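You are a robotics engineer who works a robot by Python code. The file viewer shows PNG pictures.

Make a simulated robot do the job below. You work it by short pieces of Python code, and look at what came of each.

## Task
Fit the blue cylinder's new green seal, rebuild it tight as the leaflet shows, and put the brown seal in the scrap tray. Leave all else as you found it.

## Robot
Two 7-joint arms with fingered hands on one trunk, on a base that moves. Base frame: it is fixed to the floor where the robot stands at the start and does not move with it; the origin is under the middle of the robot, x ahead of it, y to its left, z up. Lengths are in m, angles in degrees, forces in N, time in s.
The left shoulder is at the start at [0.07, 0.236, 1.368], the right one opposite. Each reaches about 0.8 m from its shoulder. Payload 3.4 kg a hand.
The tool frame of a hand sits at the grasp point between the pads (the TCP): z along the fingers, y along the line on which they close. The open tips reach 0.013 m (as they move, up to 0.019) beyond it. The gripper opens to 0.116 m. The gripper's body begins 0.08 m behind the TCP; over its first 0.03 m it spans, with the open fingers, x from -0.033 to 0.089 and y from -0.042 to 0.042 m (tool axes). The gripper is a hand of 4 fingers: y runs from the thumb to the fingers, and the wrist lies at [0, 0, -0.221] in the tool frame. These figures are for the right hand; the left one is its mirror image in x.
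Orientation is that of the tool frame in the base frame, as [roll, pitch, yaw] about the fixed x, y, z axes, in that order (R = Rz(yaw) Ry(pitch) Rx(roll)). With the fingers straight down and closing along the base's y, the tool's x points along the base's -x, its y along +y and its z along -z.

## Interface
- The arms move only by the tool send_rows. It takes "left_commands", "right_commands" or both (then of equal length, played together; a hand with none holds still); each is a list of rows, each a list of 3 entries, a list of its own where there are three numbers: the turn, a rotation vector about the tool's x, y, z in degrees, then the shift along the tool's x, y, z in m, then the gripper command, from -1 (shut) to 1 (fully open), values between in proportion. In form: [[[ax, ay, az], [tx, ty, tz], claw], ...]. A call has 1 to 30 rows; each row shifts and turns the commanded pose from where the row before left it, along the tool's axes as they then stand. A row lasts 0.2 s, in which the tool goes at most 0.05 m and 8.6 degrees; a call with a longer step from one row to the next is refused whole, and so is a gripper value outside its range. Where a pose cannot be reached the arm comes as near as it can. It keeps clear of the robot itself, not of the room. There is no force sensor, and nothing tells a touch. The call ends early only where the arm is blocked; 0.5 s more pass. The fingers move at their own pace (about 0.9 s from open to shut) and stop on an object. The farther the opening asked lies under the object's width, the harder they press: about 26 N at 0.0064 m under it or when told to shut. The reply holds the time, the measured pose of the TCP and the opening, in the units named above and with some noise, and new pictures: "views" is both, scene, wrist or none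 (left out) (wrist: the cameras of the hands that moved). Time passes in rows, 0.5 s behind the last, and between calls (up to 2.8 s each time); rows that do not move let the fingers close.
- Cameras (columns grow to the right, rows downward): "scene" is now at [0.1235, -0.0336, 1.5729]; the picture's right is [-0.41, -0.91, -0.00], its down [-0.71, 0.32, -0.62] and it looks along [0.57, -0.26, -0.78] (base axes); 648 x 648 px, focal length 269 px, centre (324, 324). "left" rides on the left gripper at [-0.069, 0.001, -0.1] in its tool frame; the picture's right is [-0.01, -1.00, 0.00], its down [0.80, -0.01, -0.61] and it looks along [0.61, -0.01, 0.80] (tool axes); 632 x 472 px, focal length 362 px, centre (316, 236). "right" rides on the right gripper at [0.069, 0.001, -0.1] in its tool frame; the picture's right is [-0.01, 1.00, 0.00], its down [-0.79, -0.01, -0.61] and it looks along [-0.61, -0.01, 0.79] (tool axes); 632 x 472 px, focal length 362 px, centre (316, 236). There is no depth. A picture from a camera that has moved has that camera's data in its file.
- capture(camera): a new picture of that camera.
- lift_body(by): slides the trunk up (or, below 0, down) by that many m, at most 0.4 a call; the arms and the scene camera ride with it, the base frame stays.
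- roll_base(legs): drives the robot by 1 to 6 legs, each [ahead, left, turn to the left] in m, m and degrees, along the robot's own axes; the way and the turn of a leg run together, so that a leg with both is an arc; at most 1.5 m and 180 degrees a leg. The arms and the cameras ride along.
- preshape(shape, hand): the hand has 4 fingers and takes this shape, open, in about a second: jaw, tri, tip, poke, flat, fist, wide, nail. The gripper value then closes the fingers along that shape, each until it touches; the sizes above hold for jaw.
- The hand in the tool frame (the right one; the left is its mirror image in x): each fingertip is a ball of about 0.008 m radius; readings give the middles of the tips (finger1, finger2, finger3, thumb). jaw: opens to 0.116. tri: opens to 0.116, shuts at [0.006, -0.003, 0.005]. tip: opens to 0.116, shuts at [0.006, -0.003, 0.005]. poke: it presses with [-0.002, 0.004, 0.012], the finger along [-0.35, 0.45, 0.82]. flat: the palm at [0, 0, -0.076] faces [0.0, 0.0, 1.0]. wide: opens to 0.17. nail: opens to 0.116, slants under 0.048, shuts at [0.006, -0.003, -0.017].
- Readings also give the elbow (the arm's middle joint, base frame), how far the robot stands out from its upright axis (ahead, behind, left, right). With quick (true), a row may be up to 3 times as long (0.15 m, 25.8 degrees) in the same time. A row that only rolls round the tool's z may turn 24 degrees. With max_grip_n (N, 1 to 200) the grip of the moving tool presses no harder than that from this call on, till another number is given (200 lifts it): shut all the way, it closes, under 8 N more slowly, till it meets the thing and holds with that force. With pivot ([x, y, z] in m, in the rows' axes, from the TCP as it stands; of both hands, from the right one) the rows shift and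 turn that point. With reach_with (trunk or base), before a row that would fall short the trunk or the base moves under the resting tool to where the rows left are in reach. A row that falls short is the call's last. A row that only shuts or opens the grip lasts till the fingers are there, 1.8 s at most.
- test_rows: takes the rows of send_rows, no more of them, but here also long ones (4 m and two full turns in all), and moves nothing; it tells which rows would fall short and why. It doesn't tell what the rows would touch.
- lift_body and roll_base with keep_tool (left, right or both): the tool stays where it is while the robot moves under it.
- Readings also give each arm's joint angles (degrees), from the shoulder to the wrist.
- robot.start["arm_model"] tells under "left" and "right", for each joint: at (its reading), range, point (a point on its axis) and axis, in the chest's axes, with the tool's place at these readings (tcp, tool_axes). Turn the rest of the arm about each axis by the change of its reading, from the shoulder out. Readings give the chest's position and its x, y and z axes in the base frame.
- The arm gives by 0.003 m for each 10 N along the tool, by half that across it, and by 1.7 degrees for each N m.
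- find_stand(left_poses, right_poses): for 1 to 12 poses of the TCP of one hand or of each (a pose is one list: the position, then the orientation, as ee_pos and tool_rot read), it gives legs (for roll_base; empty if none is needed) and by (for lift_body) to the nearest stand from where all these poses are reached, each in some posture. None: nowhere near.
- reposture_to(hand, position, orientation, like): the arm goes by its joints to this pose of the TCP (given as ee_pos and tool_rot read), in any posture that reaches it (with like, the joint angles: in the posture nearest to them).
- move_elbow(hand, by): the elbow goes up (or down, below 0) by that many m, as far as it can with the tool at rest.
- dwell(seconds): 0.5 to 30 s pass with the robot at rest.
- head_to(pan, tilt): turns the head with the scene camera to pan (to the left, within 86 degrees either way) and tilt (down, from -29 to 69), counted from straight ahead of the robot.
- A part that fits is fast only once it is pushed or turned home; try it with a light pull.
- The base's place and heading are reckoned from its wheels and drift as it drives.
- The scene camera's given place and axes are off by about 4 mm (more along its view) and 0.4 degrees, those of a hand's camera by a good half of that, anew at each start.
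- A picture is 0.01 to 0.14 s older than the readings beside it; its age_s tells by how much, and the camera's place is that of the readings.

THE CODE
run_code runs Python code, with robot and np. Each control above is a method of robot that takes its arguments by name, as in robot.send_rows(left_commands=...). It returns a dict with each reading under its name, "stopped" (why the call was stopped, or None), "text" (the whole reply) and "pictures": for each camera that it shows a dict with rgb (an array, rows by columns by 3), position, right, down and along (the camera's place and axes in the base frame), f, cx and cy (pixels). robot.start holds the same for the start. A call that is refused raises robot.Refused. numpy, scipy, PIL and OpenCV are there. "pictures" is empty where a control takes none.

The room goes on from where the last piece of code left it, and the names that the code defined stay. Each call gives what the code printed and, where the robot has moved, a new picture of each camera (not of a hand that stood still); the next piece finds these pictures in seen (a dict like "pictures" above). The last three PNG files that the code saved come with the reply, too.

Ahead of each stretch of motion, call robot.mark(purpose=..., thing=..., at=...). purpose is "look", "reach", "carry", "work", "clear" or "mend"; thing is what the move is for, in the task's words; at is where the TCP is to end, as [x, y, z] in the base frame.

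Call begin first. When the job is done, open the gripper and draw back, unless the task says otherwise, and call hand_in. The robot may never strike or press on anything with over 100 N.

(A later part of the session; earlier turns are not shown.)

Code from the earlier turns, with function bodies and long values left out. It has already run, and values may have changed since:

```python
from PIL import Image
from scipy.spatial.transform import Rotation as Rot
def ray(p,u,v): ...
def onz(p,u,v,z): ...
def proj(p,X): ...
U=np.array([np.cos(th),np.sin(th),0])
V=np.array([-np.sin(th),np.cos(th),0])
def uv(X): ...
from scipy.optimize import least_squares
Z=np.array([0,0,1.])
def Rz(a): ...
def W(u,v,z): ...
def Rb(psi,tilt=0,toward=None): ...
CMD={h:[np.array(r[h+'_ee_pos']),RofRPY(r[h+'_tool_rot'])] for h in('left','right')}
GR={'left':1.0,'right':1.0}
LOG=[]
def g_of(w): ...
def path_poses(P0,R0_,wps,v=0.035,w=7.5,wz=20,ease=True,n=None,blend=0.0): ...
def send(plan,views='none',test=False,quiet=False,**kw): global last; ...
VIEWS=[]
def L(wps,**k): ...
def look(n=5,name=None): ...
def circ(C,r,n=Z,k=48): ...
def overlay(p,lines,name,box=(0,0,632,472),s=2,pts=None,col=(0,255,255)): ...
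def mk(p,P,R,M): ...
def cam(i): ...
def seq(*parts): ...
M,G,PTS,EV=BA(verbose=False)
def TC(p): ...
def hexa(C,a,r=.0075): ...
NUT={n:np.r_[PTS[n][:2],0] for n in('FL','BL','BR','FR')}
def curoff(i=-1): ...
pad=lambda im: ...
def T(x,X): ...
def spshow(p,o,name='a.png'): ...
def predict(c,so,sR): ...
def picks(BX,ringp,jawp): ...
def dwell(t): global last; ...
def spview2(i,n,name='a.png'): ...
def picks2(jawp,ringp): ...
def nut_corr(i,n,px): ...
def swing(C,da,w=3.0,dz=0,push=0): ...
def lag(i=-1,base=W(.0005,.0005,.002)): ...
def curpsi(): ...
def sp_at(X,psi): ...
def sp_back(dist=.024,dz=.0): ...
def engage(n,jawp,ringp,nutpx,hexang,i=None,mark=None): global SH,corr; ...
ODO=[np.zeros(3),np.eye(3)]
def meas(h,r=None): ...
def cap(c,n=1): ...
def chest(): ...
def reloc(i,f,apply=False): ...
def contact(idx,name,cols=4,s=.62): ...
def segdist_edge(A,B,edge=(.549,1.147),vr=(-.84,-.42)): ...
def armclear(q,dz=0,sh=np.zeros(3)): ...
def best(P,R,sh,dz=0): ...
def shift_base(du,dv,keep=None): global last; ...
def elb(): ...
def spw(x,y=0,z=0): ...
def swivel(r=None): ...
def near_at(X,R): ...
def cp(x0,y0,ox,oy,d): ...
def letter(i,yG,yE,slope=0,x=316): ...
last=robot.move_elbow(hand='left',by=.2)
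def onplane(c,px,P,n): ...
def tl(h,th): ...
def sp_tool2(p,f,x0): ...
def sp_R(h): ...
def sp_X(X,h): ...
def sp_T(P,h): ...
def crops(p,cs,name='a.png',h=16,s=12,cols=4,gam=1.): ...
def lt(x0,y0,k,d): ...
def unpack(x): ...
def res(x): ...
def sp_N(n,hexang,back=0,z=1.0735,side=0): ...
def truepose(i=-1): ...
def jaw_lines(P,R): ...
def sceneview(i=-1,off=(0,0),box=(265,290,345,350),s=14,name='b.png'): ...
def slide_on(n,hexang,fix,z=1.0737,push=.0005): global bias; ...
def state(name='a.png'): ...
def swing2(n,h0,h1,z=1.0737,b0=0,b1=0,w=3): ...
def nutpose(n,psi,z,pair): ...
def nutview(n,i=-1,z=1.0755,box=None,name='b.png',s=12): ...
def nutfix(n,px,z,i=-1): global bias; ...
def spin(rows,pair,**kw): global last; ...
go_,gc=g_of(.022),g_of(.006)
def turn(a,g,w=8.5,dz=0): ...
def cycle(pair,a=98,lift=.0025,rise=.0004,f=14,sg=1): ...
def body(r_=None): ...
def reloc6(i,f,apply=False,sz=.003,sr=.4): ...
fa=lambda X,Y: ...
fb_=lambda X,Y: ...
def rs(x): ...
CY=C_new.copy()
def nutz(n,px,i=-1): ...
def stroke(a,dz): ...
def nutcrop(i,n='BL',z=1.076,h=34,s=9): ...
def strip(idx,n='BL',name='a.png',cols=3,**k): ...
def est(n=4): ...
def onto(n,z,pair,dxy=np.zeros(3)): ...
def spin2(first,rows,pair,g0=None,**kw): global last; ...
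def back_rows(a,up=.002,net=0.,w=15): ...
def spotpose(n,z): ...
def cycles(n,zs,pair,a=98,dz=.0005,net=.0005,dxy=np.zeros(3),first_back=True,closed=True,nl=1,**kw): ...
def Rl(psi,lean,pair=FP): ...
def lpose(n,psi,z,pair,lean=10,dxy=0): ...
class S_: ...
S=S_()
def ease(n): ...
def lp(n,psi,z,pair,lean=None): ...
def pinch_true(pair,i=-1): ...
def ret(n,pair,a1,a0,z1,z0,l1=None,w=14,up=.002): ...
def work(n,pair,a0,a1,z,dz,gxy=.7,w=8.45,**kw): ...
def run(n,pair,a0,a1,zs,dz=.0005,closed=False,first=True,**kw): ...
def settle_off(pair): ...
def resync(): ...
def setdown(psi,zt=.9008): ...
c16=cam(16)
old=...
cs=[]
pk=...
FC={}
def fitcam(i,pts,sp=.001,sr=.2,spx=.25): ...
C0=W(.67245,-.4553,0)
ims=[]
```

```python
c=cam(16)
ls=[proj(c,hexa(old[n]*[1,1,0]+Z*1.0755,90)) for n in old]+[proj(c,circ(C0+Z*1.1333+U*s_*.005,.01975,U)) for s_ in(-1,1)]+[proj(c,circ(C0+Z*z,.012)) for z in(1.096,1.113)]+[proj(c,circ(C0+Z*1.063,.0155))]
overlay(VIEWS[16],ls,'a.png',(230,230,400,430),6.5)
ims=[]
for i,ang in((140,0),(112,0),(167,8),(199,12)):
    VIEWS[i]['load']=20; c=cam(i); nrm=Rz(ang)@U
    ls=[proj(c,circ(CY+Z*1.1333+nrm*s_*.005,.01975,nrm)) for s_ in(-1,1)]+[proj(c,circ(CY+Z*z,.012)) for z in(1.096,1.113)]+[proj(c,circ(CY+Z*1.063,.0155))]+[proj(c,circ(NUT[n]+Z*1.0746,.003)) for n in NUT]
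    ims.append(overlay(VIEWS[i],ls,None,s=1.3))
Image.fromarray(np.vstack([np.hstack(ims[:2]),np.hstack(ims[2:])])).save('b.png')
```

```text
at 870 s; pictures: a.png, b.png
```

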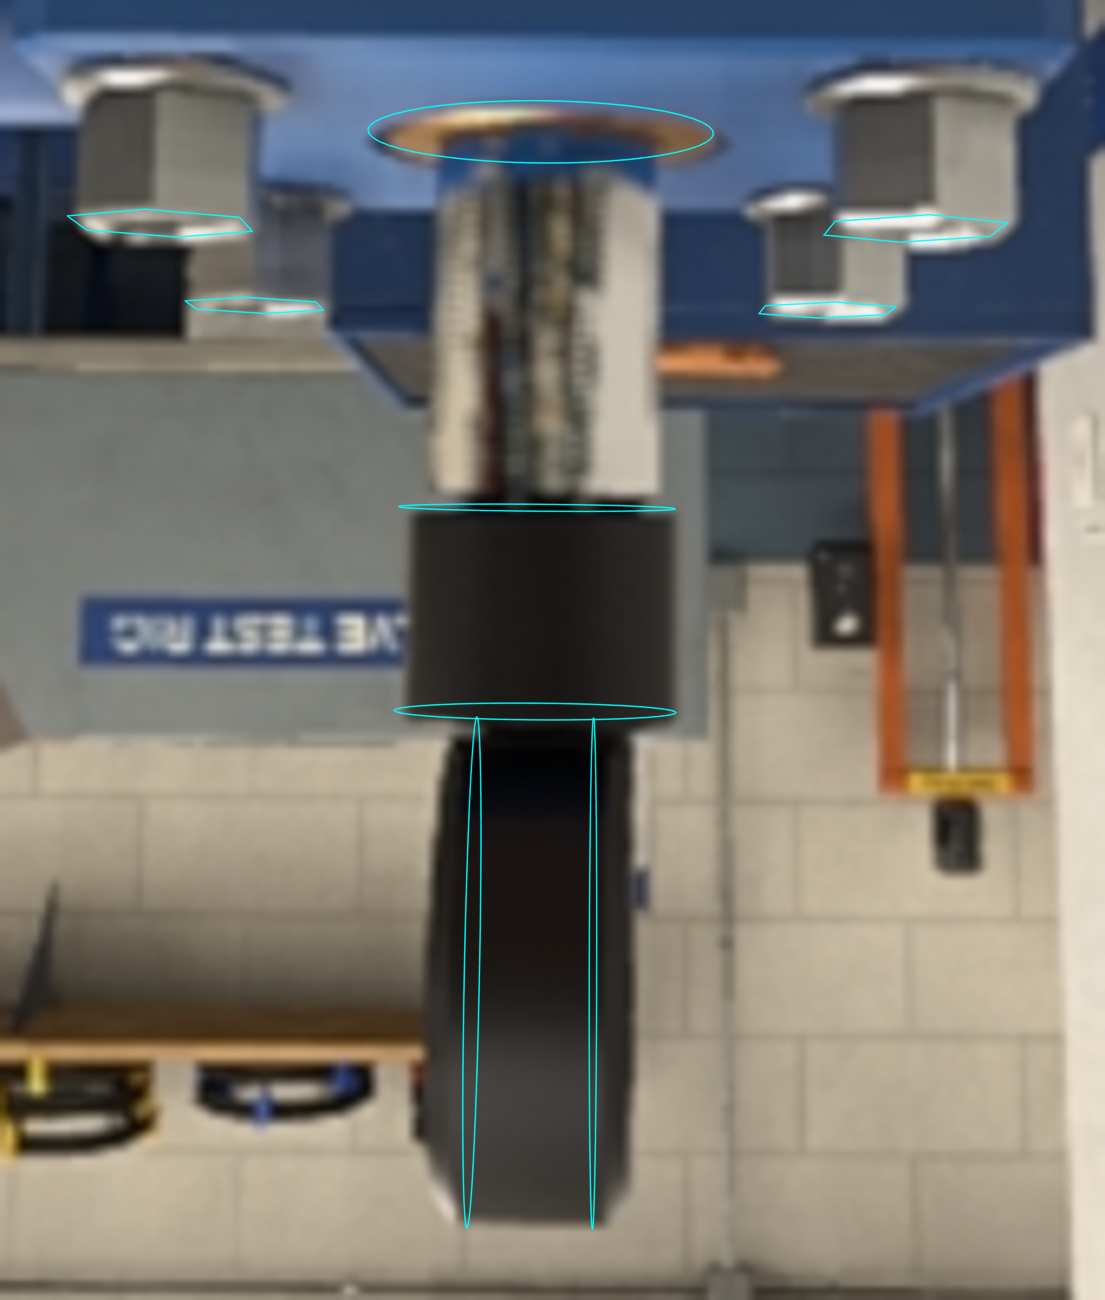

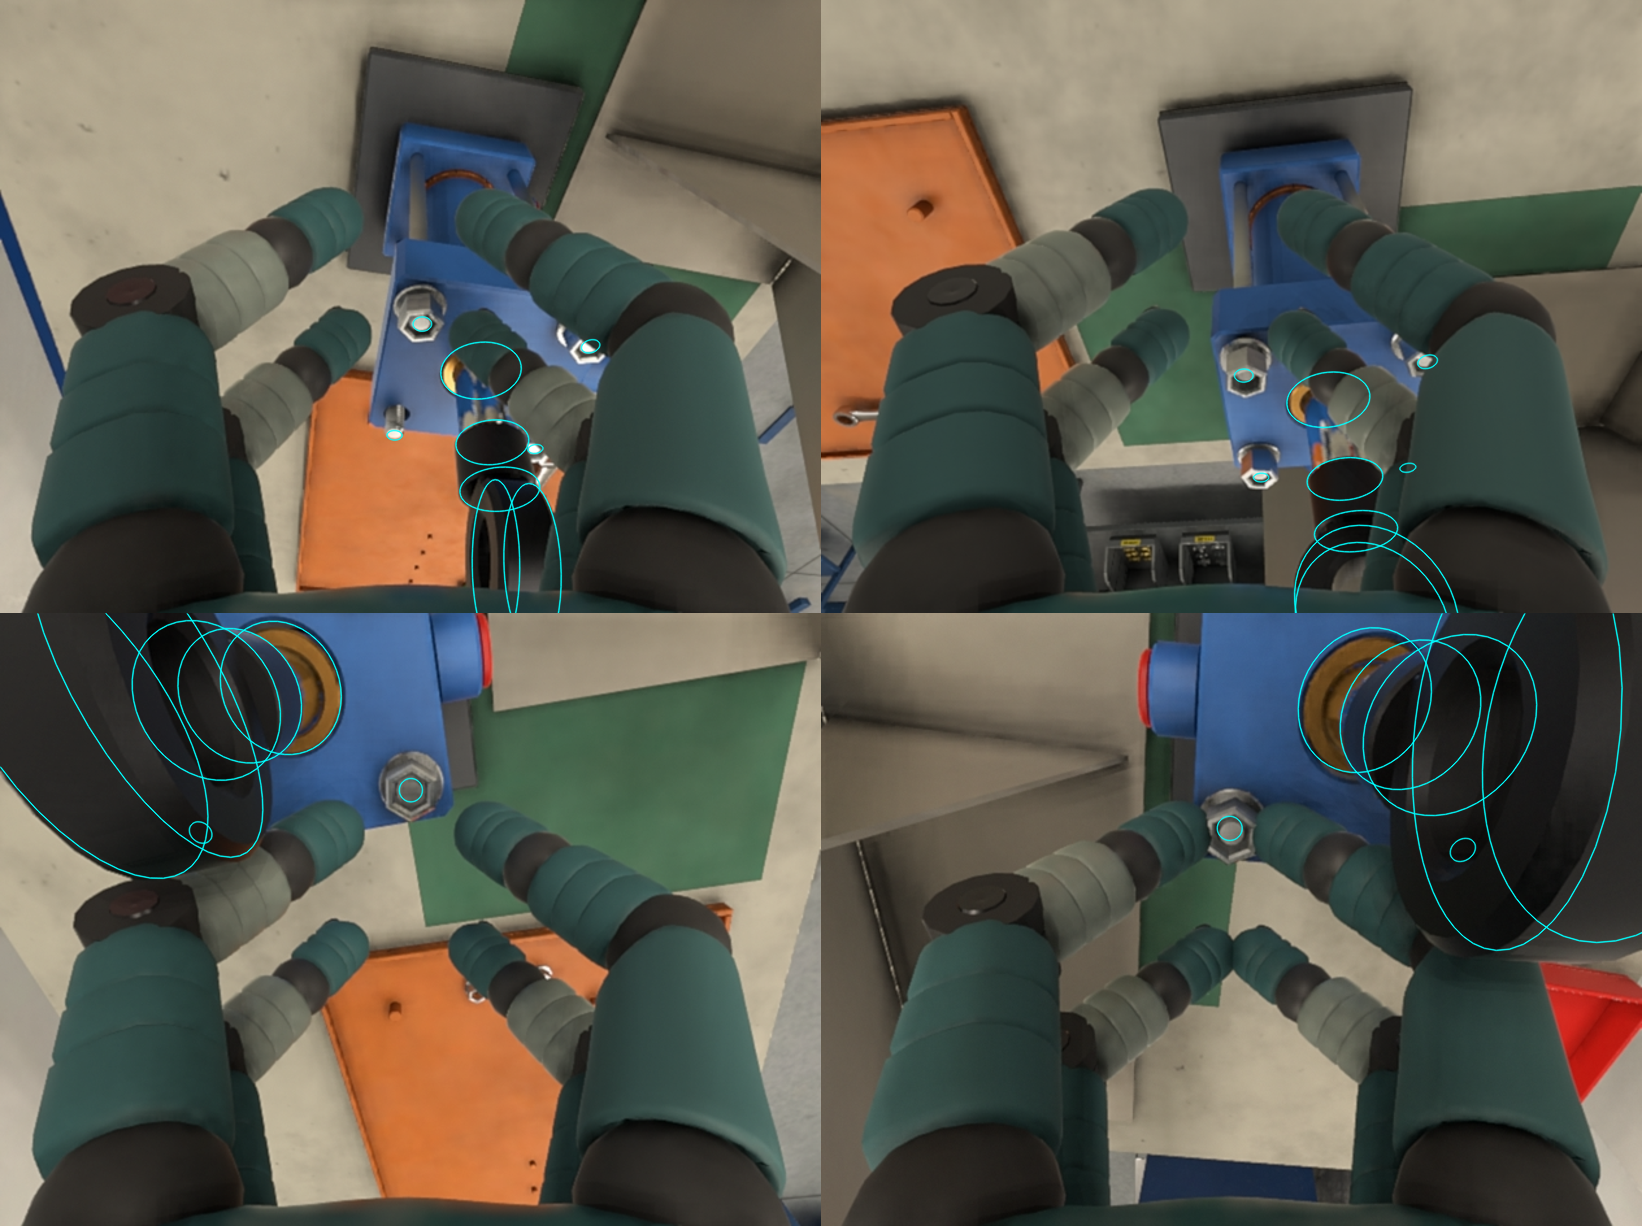

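```python
ims=[]
for i in (0,1):
    c=cam(i)
    ls=[proj(c,circ(C0+Z*1.1333+U*s_*.005,.01975,U)) for s_ in(-1,1)]+[proj(c,circ(C0+Z*z,.0115)) for z in(1.096,1.113)]+[proj(c,circ(C0+Z*1.063,.0155))]+[proj(c,circ(old[n],.003)) for n in old]
    q=proj(c,C0+Z*1.10); x,y=int(q[0]),int(q[1]); ims.append(overlay(VIEWS[i],ls,None,(x-68,y-80,x+68,y+80),6.5))
Image.fromarray(np.hstack(ims)).save('a.png')
```

```text
at 870 s; pictures: a.png
```

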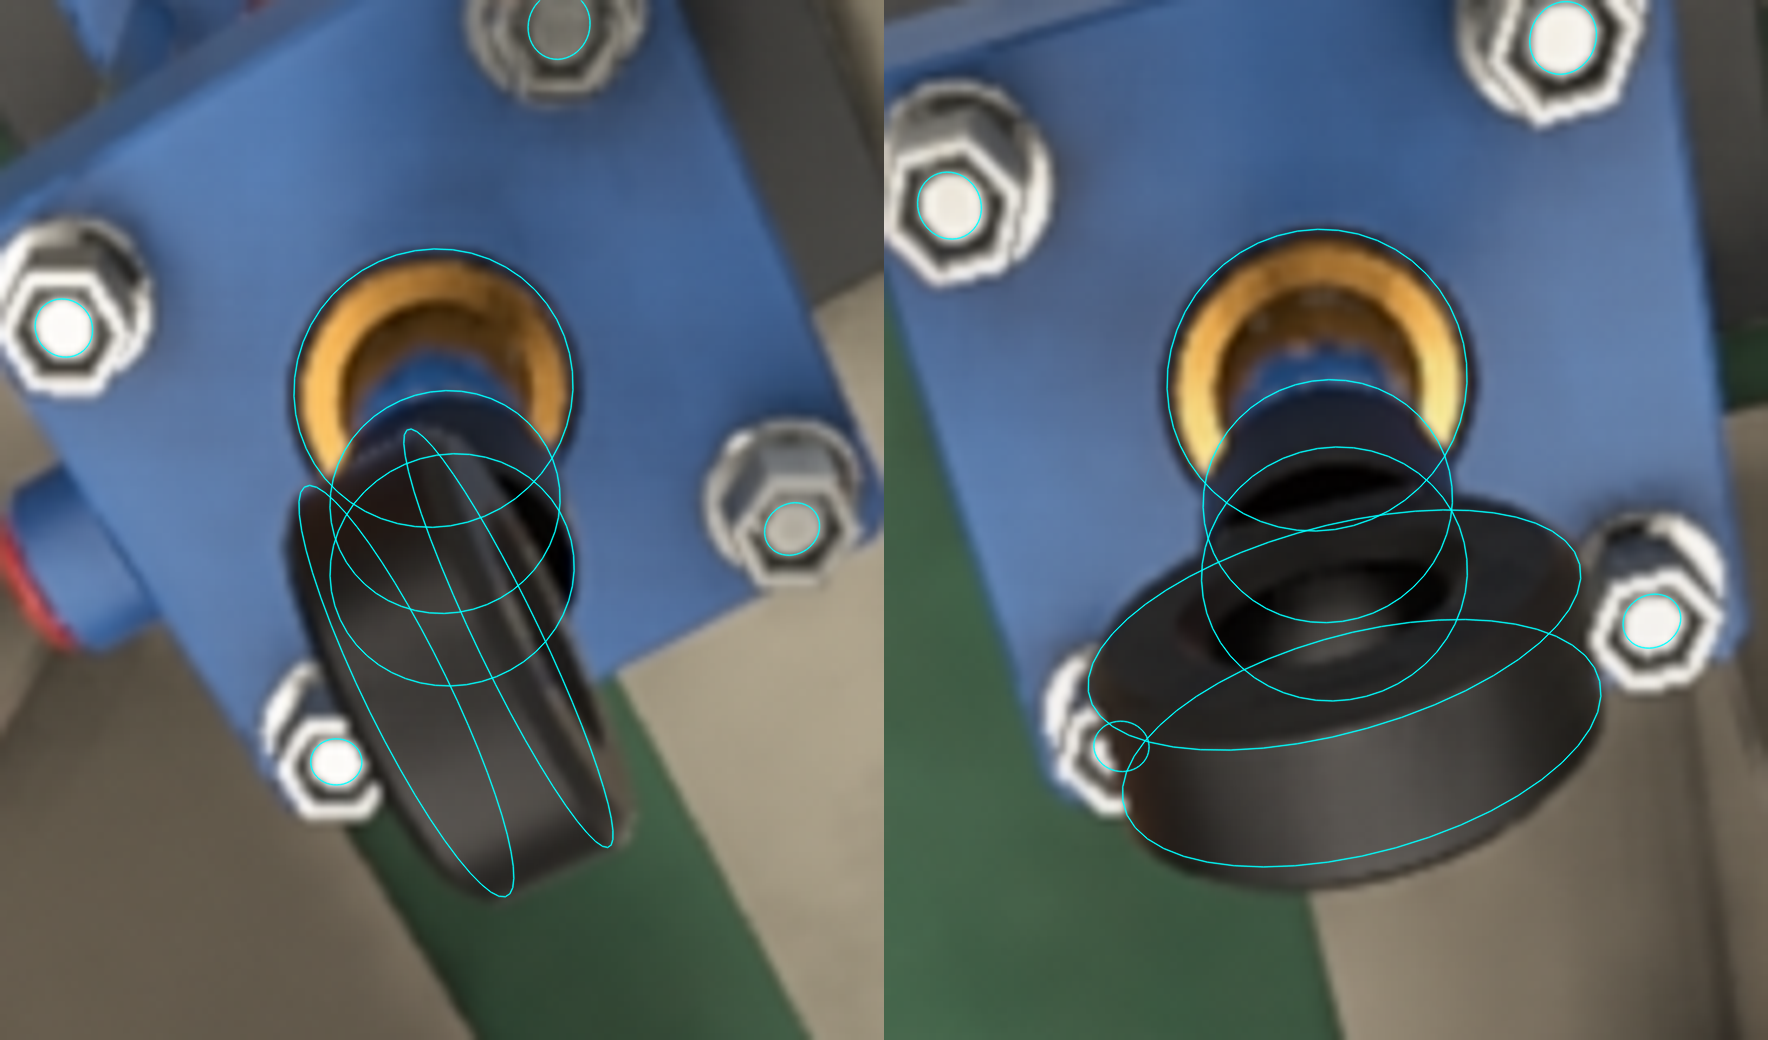

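```python
ims=[]
for i in (10,2):
    ims.append(overlay(VIEWS[i],[],None,(0,100,632,420),2.2))
Image.fromarray(np.vstack(ims)).save('a.png'); print(VIEWS[10]['w'],VIEWS[2]['w'],[ (i,VIEWS[i]['w']) for i in range(len(VIEWS)) if .036<VIEWS[i].get('w',0)<.1])
```

```text
0.0418 0.0697 [(2, 0.0697), (10, 0.0418), (35, 0.0389), (36, 0.0395), (37, 0.0395), (72, 0.041), (75, 0.04), (76, 0.04)]
at 870 s; pictures: a.png
```

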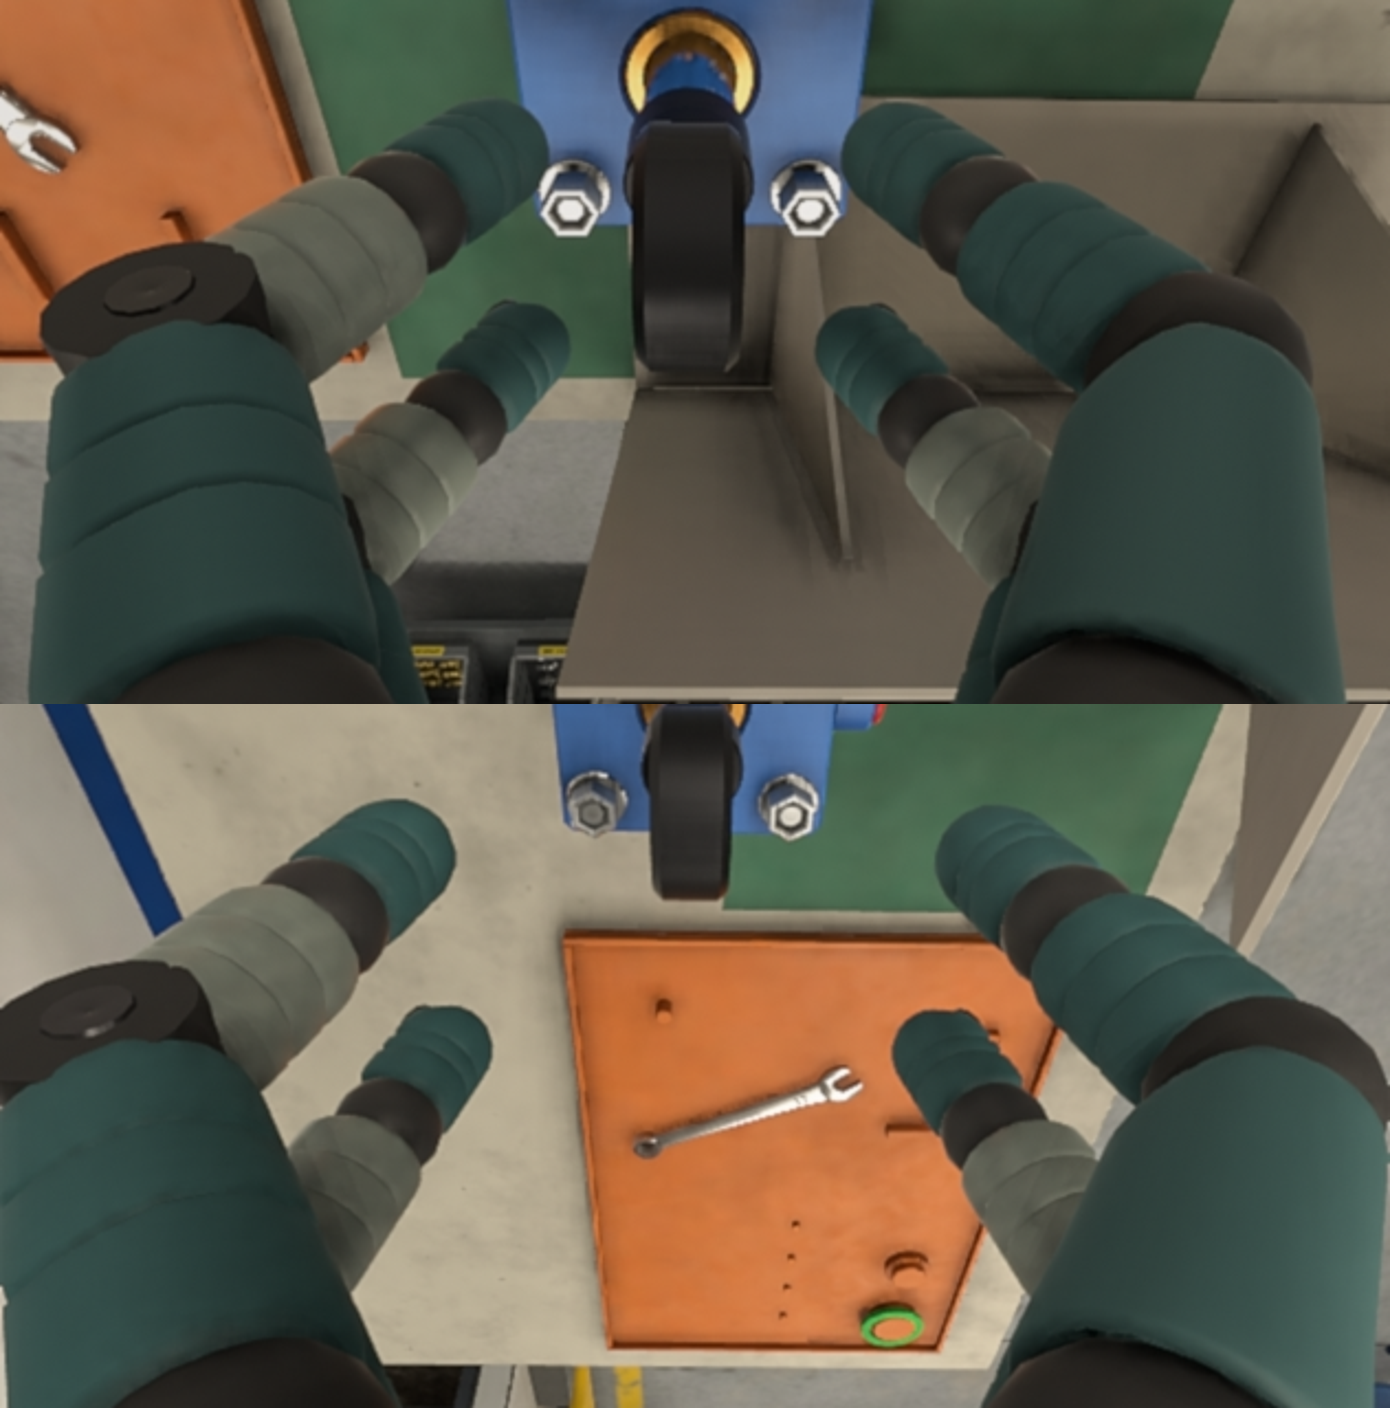

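```python
tc=TC(VIEWS[10])
def onx(px,x):
    o,d=ray(tc,*px); t=(x-o[0])/d[0]; return o+d*t,t*(d@tc['along'])
for nm,X,Y,x,rp in [('nearR tip',900,157,-.019,56),('nearR dip',985,218,-.019,63),('nearR pip',1195,385,-.019,112),('farR tip',858,348,.019,43),('farR dip',928,424,.019,48),('nearL tip',490,157,-.019,57),('nearL dip',403,213,-.019,63),('nearL cap',150,292,-.0315,0),('farL dip',456,420,.019,48)]:
    Q,dep=onx((X/2.2,100+Y/2.2),x); print(nm,(Q*1000).round(1),'r',round(rp/2.2*dep/362*1000,1))
for nm,X,Y,x,rp in [('nearR tip',995,862,-.019,57),('nearR dip',1068,932,-.019,66),('nearR pip',1265,1115,-.019,120),('nearL dip',320,922,-.019,66)]:
    Q,dep=onx((X/2.2,100+(Y-704)/2.2),x); print(nm,(Q*1000).round(1),'r',round(rp/2.2*dep/362*1000,1))
def Rs(az,tilt): return Rb(az,tilt,az)
print(uv(Rs(-90,80)[:,2]),uv(Rs(-90,80)[:,0]))
def p6(P,R):
    P0=ODO[1].T@(P-ODO[0]); R0_=ODO[1].T@R; return [float(x) for x in P0]+[float(x) for x in Rot.from_matrix(R0_).as_euler('xyz',degrees=True)]
ps=[(CY+Z*.99,Rs(-90,88)),(CY+Z*1.17,Rs(-90,88)),(CY+Z*.95,Rs(-90,72)),(CY+Z*1.12,Rs(-90,72)),(W(.83,-.33,.95),Rs(-20,88)),(W(.49,.153,.915),Rs(60,72)),(W(.4875,.069,.915),Rs(55,72))]
r=robot.find_stand(left_poses=[p6(*x) for x in ps]); print(r['text'])
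```

```text
nearR tip [-19.  -28.9   1.4] r 7.8
nearR dip [-19.  -36.2 -14.6] r 7.8
nearR pip [-19.  -47.5 -44.3] r 10.6
farR tip [ 19.  -28.6   4.6] r 7.4
farR dip [ 19.  -36.6 -13.2] r 7.4
nearL tip [-19.   28.    0.4] r 7.9
nearL dip [-19.   35.7 -14.6] r 7.8
nearL cap [-31.5  43.8 -47.5] r 0.0
farL dip [ 19.   36.1 -13. ] r 7.4
nearR tip [-19.  -42.2   1.3] r 8.0
nearR dip [-19.  -45.7 -16.8] r 8.0
nearR pip [-19.  -52.2 -47.7] r 10.9
nearL dip [-19.   45.4 -15.9] r 8.1
[ 0.     -0.9848 -0.1736] [-0.      0.1736 -0.9848]
legs: [[-0.075, 0.15, 0.0], [0.0, 0.0, -15.0]]
by: -0.2
at 870 s; pictures: scene
```

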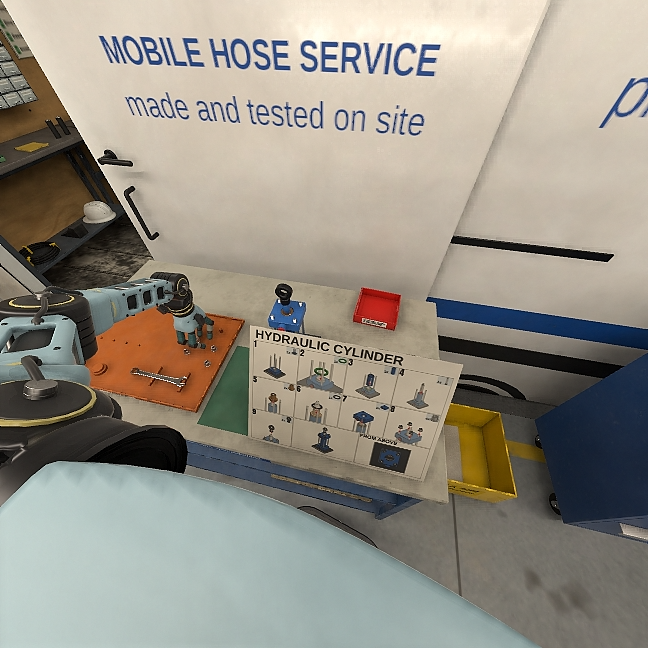

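```python
resync(); P,R=CMD['left']
pre=(CY+Z*1.175,Rb(97))
robot.mark(purpose='reach',thing='rod eye',at=[float(x) for x in CY+Z*1.139])
poses=path_poses(P,R,[(P+Z*.04,R),(W(.665,-.30,1.16),Rb(93)),(CY+Z*1.195+V*.03,Rb(97)),pre],v=.042,blend=.8)
gs_=list(np.interp(np.arange(len(poses)),[2,6],[go_,g_of(.036)]))
send(seq((poses,gs_))); p=look(2); p['load']=20; c=cam(len(VIEWS)-1)
def eyelines(c,C,ang,zc=1.1333):
    nrm=Rz(ang)@U; return [proj(c,circ(C+Z*zc+nrm*s_*.005,.01975,nrm)) for s_ in(-1,1)]
overlay(p,eyelines(c,CY,7)+[proj(c,circ(NUT[n]+Z*1.0746,.003)) for n in NUT],'a.png',(200,0,440,260),5)
```

```text
resync [-0.9  2.8  1.1] [0.32 0.05 0.34]
left uvz [ 0.6694 -0.4563  1.1746] err mm [-1.9 -1.9 -0.4] rot err [-0.03 -0.3   0.03] w 0.0352 q [75.2, 58.1, -65.3, 95.2, -97.1, 102.2, 53.9] chest z 1.3657 
view 216
at 873 s; pictures: scene, left, a.png
```

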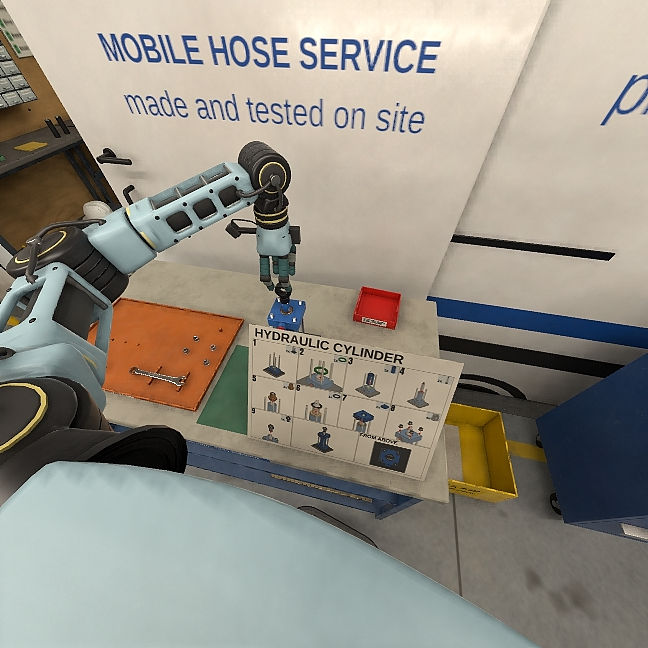

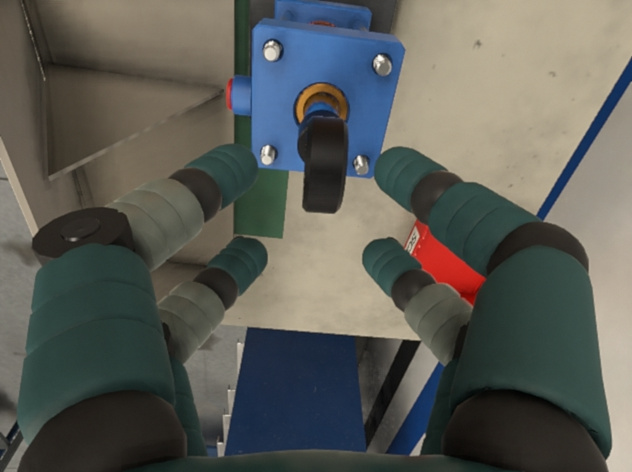

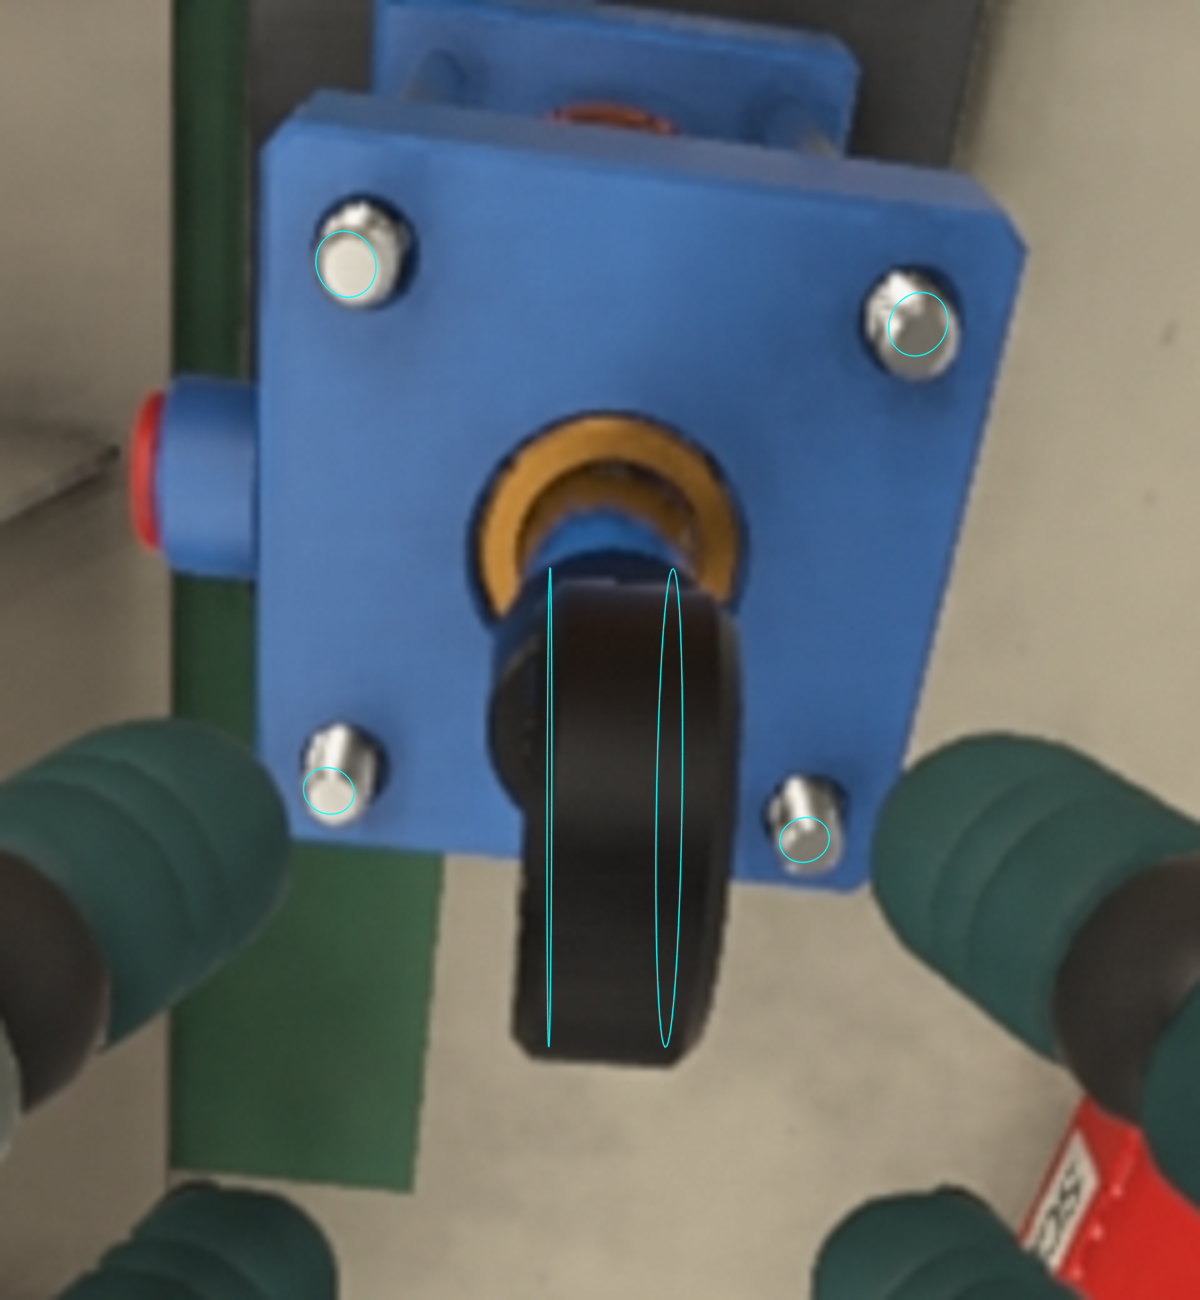

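```python
def setcyl(seen):
    "rigid update of NUT/CY from seen stud positions"
    global CY
    A_=np.array([NUT[n][:2] for n in seen]); B_=np.array([seen[n][:2] for n in seen]); a,b=A_.mean(0),B_.mean(0); A_=A_-a; B_=B_-b
    ang=np.degrees(np.arctan2((A_[:,0]*B_[:,1]-A_[:,1]*B_[:,0]).sum(),(A_*B_).sum())) if len(seen)>1 else 0
    Q=Rz(ang); f_=lambda X:np.r_[b,0]+Q@(X-np.r_[a,0])
    for n in NUT: NUT[n]=f_(NUT[n])
    CY=sum(NUT.values())/4; d=(NUT['BL']+NUT['BR']-NUT['FL']-NUT['FR']); S.yaw=np.degrees(np.arctan2(d@V,d@U))
    print('shift',(uv(np.r_[b-a,0])*1000).round(1),'rot',round(ang,2),'CY',uv(CY).round(4),'yaw',round(S.yaw,2),'res',[(uv(np.r_[(seen[n]-NUT[n])[:2],0])[:2]*1000).round(1).tolist() for n in seen])
hs=.029; NUT={n:CY+Rz(.5)@W(a*hs,b*hs,0) for n,(a,b) in dict(FL=(-1,1),BL=(1,1),BR=(1,-1),FR=(-1,-1)).items()}
setcyl({n:onz(c,200+X/5,Y/5,1.0746) for n,(X,Y) in dict(FL=(352,272),BL=(920,335),FR=(330,797),BR=(808,848)).items()})
resync(); Rg=Rb(93); Pg=CY+Z*1.138+U*.0005
send(seq((path_poses(*CMD['left'],[(Pg+Z*.012,Rg),(Pg,Rg)],n=4),g_of(.036)),([(Pg,Rg)],g_of(.005))),max_grip_n=40); look(1); print(last['left_fingertips'])
robot.mark(purpose='work',thing='piston rod',at=[float(x) for x in Pg+Z*.058])
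L([(Pg+Z*.056,Rg)],v=.014); look(1); body(); contact([217,218],'a.png',cols=2,s=1.2)
```

```text
shift [ 0.4 -1.1  0. ] rot 0.36 CY [ 0.6717 -0.4555  0.    ] yaw 0.86 res [[0.2, -0.4], [0.1, 0.4], [-0.2, 0.1], [-0.1, -0.0]]
resync [-3.2 -2.3  0.4] [-0.08 -0.26 -0.02]
left uvz [ 0.6752 -0.4535  1.1376] err mm [ 3.1  2.  -0.4] rot err [-0.26  0.25 -0.17] w 0.0153 q [71.7, 57.9, -67.0, 93.3, -99.0, 97.6, 48.2] chest z 1.3657 
view 217
[[-0.0194, 0.0084, 0.0016], [0.0198, 0.0128, 0.0026], [0.019, -0.0133, 0.0027], [-0.019, -0.0078, 0.0012]]
left uvz [ 0.6756 -0.455   1.1919] err mm [ 3.4  0.4 -2.1] rot err [-0.16  0.23 -0.17] w 0.0143 q [77.2, 56.9, -64.3, 92.8, -96.4, 105.0, 48.8] chest z 1.3663 
view 218
877.8 err [ 3.4  0.4 -2.1] chest [ 0.1185 -0.652   1.3663] [-0.0331, -0.6636, -24.9] tilt [ 3.8 -0.8]
at 878 s; pictures: scene, left, a.png
```

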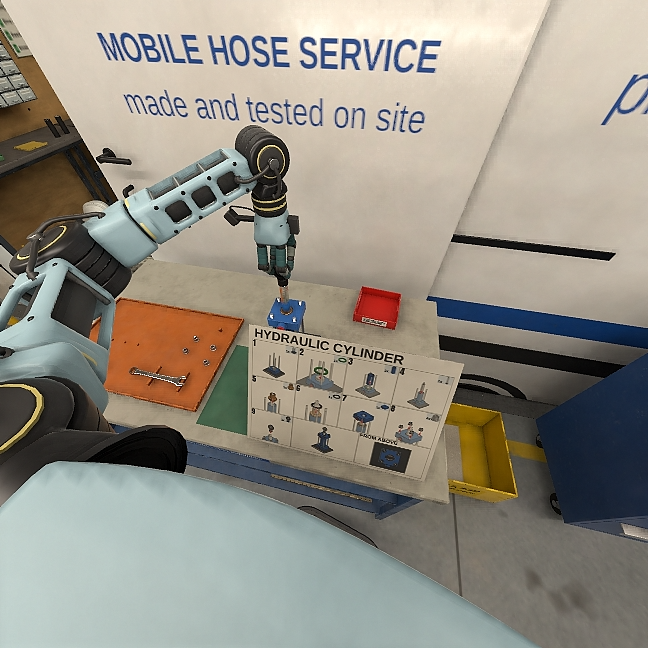

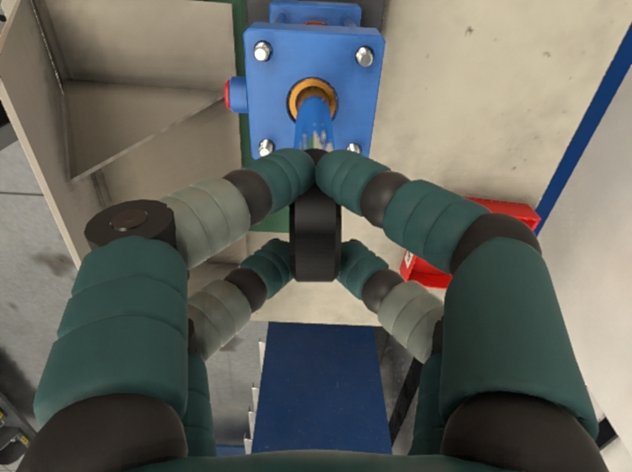

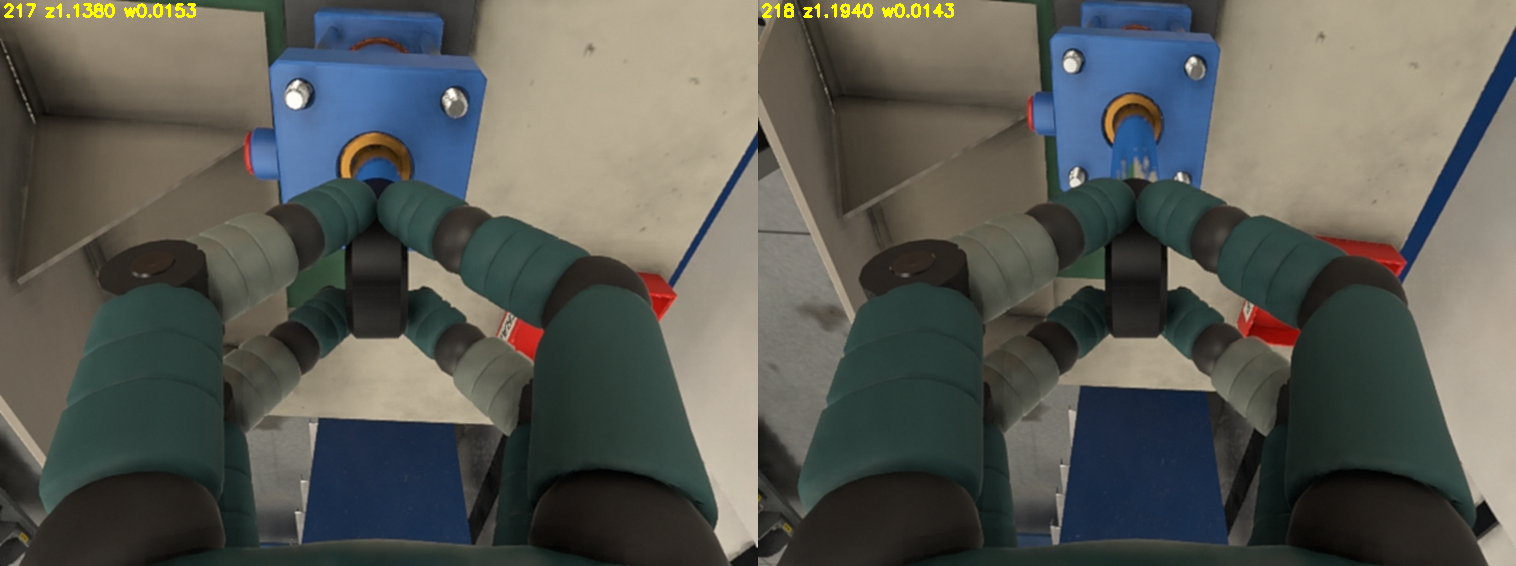

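```python
ims=[]
for i in (217,218,13,6):
    tcs=TC(VIEWS[i]); ft=np.array(VIEWS[i]['tips']) if 'tips' in VIEWS[i] else np.zeros((0,3))
    ls=[proj(tcs,circ(np.array([0,s_*.005,.005]),.01975,np.array([0,1.,0]))) for s_ in(-1,1)]+[proj(tcs,circ(t_,.0078,t_-tcs['position'])) for t_ in ft]
    ims.append(overlay(VIEWS[i],ls,None,(266,130,366,300),4)); print(i,(ft*1000).round(1).tolist())
Image.fromarray(np.hstack(ims)).save('a.png'); print(uv(truepose(217)[0]),uv(truepose(218)[0]))
```

```text
217 [[-19.4, 8.4, 1.6], [19.8, 12.8, 2.6], [19.0, -13.3, 2.7], [-19.0, -7.8, 1.2]]
218 [[-19.4, 8.4, 1.6], [19.8, 12.8, 2.6], [19.0, -13.3, 2.7], [-19.0, -7.8, 1.2]]
13 [[-19.1, 8.7, 3.5], [19.4, 14.0, 3.5], [18.6, -12.5, 3.8], [-18.6, -6.0, 3.9]]
6 [[-19.5, 12.6, 4.1], [18.9, 8.4, 3.3], [19.1, -7.9, 3.1], [-18.8, -13.2, 3.1]]
[ 0.674  -0.4535  1.1372] [ 0.6742 -0.4543  1.1928]
at 878 s; pictures: a.png
```

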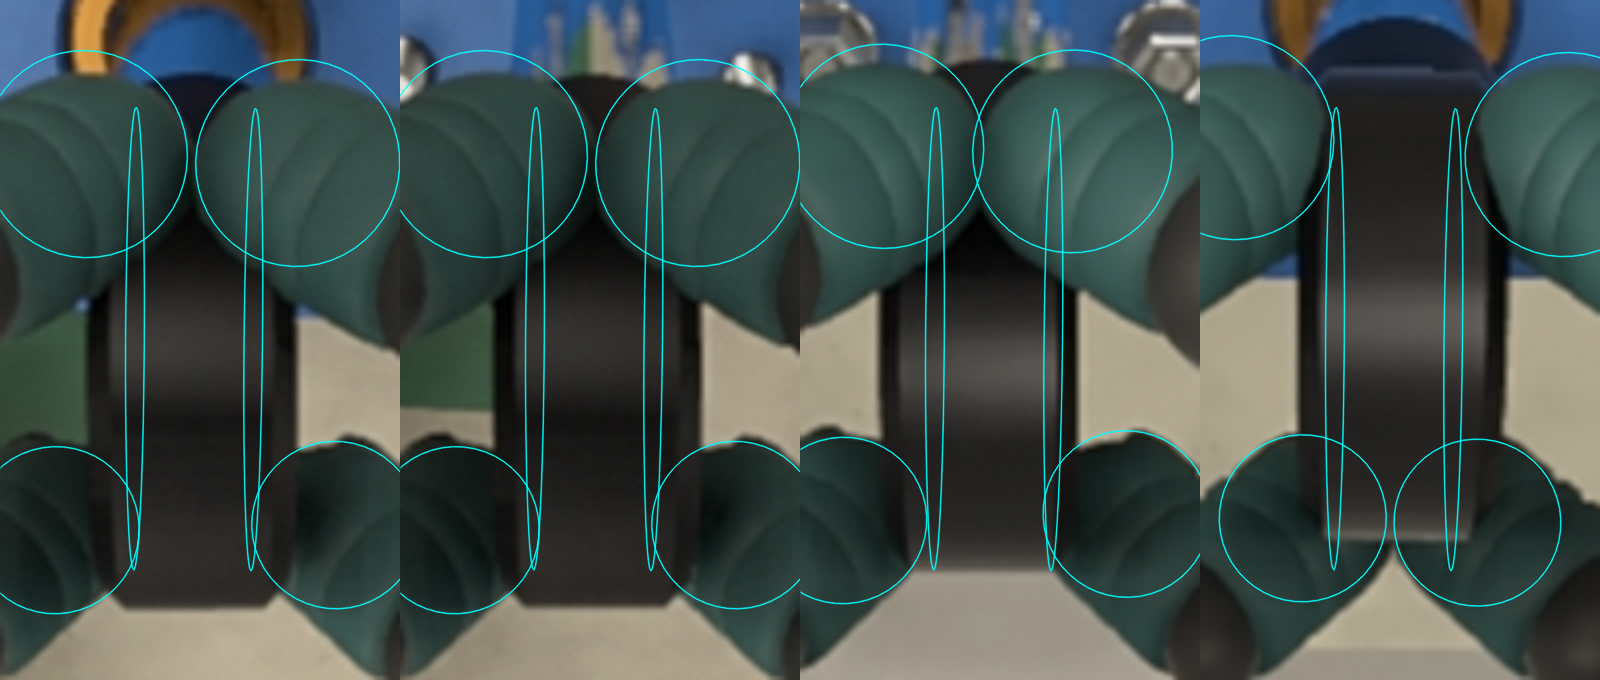

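```python
P,R=CMD['left']; P=P-U*.0023; idx=[218]
for k in range(3):
    P=P+Z*.0045; L([(P,R)],n=2,quiet=True); body(); look(1); idx.append(len(VIEWS)-1)
    if meas('left')[0][2]-P[2]<-.0095: break
ims=[overlay(VIEWS[i],[],None,(215,0,405,170),4) for i in idx]
while len(ims)<4: ims.append(ims[0]*0)
Image.fromarray(np.vstack([np.hstack(ims[:2]),np.hstack(ims[2:])])).save('a.png')
```

```text
878.5 err [ 4.3  2.3 -2.7] chest [ 0.1207 -0.6506  1.3664] [-0.0331, -0.6636, -24.9] tilt [ 4.8 -0.6]
view 219
879.4 err [ 2.5  2.2 -4.8] chest [ 0.1213 -0.6517  1.3659] [-0.0331, -0.6636, -24.9] tilt [ 5.6 -0.6]
view 220
880.4 err [ 4.1  2.  -4.6] chest [ 0.1215 -0.6517  1.3659] [-0.0331, -0.6636, -24.9] tilt [ 5.8 -0.6]
view 221
at 880 s; pictures: scene, left, a.png
```

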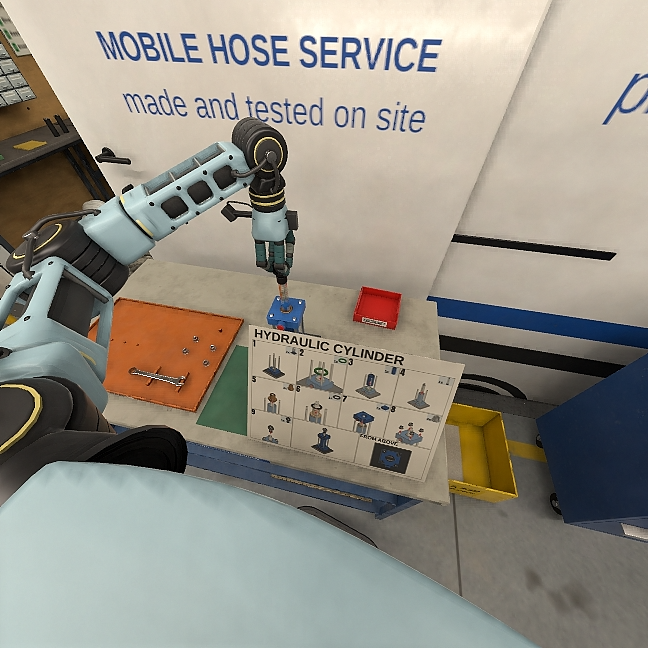

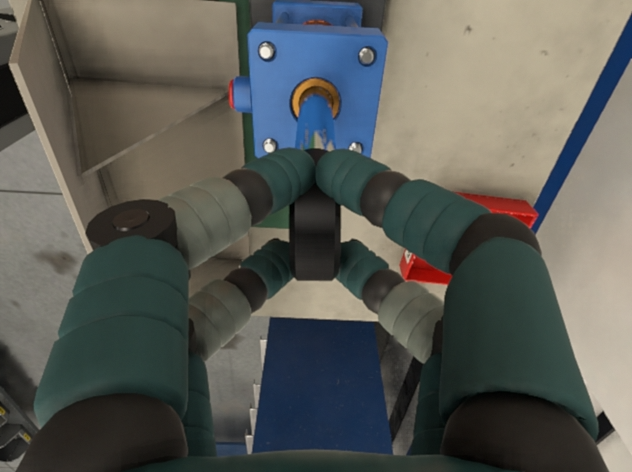

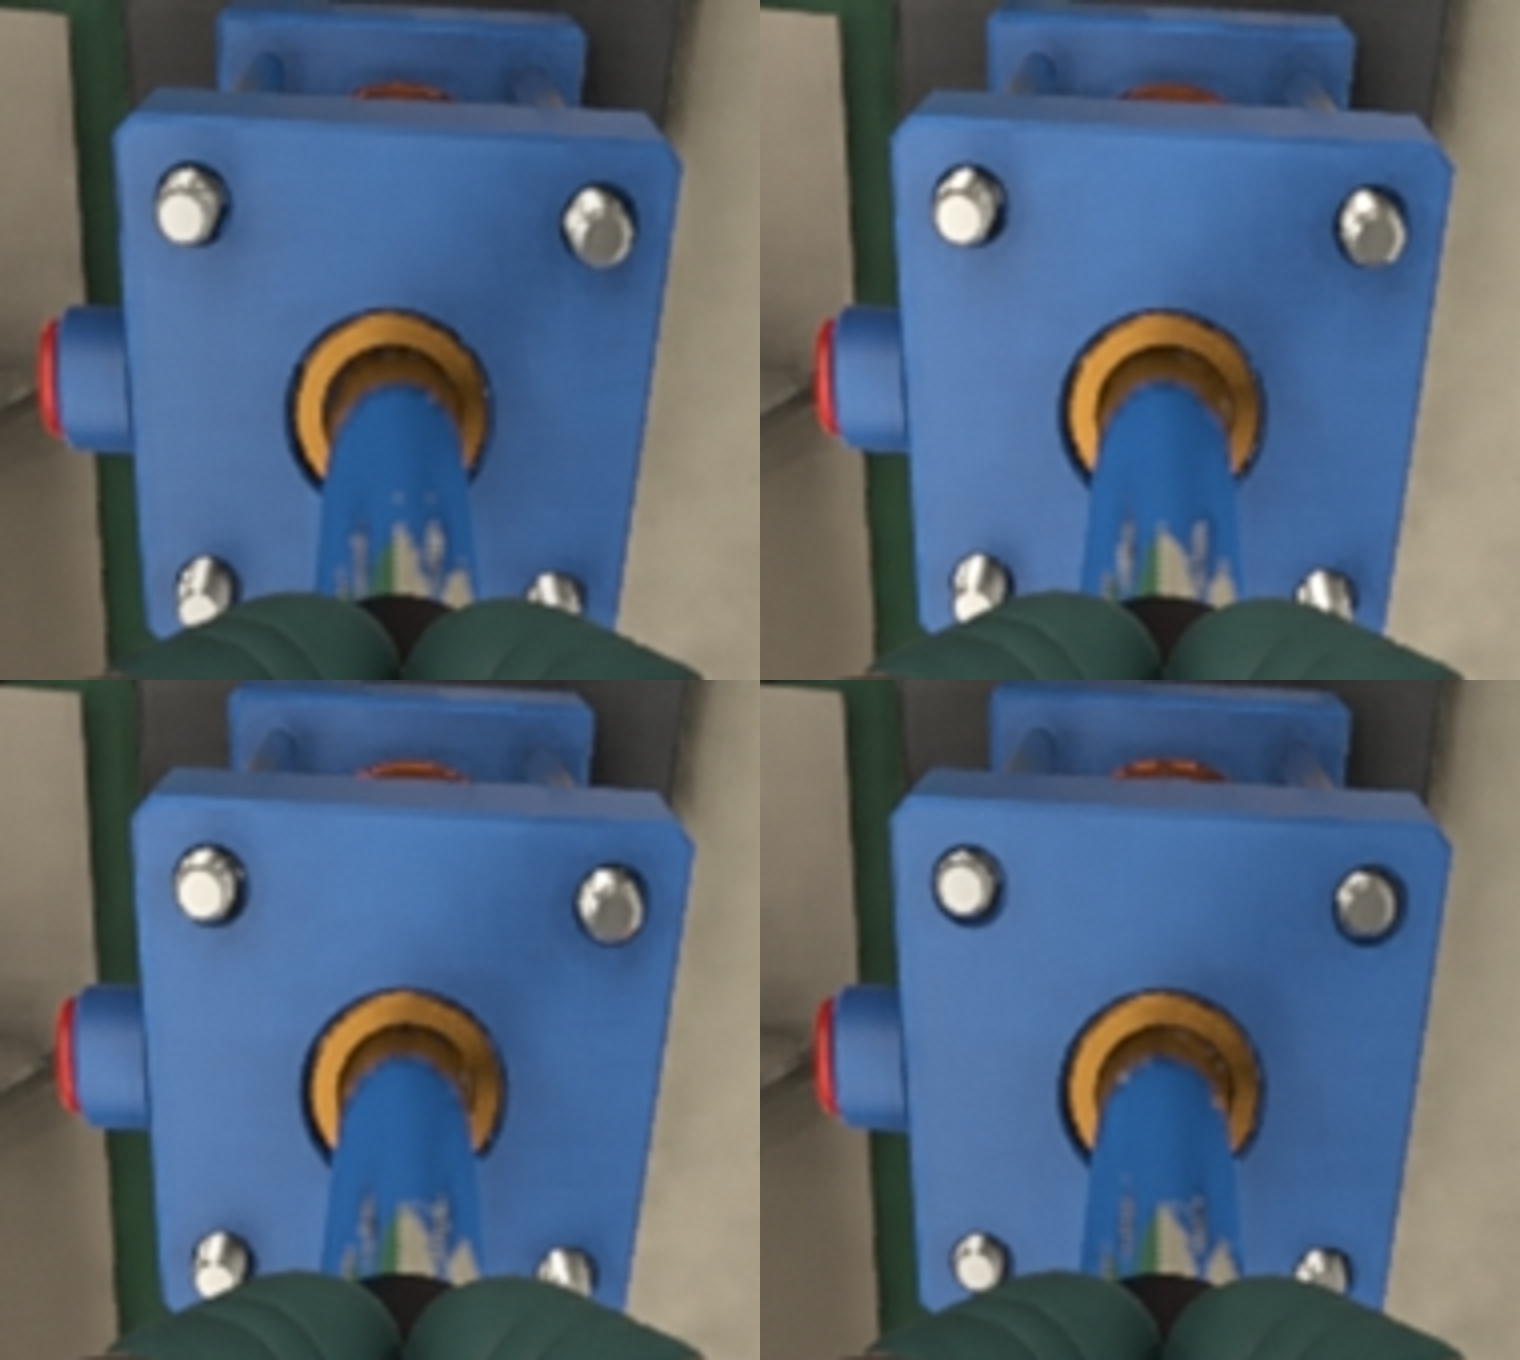

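```python
P,R=CMD['left']; P1=P-U*.002+Z*.034
send({'left':([(P1,R),(P1+Z*.03,R),(P1+Z*.06,R),(P1+Z*.06-V*.15,R),(W(.69,-.61,1.09),R)],GR['left'])},test=True)
robot.mark(purpose='carry',thing='piston rod with gland and head cap',at=[float(x) for x in W(.69,-.61,1.085)])
L([(P-U*.002+Z*.006,R),(P1,R)],v=.007); body(); look(1,'a.png')
```

```text
every row is in reach
left fingertips at the last pose, as now bent (base frame): [[0.537, -0.724, 1.088], [0.526, -0.761, 1.087], [0.551, -0.765, 1.087], [0.553, -0.727, 1.089]]
left uvz [ 0.6701 -0.4545  1.2432] err mm [2.3 1.  1.7] rot err [-0.06  0.21 -0.27] w 0.0141 q [85.9, 57.1, -67.8, 92.7, -91.5, 108.7, 50.2] chest z 1.372 
883.1 err [2.3 1.  1.7] chest [ 0.122  -0.6501  1.372 ] [-0.0331, -0.6636, -24.9] tilt [ 5.8 -0.6]
view 222
at 883 s; pictures: scene, left, a.png
```

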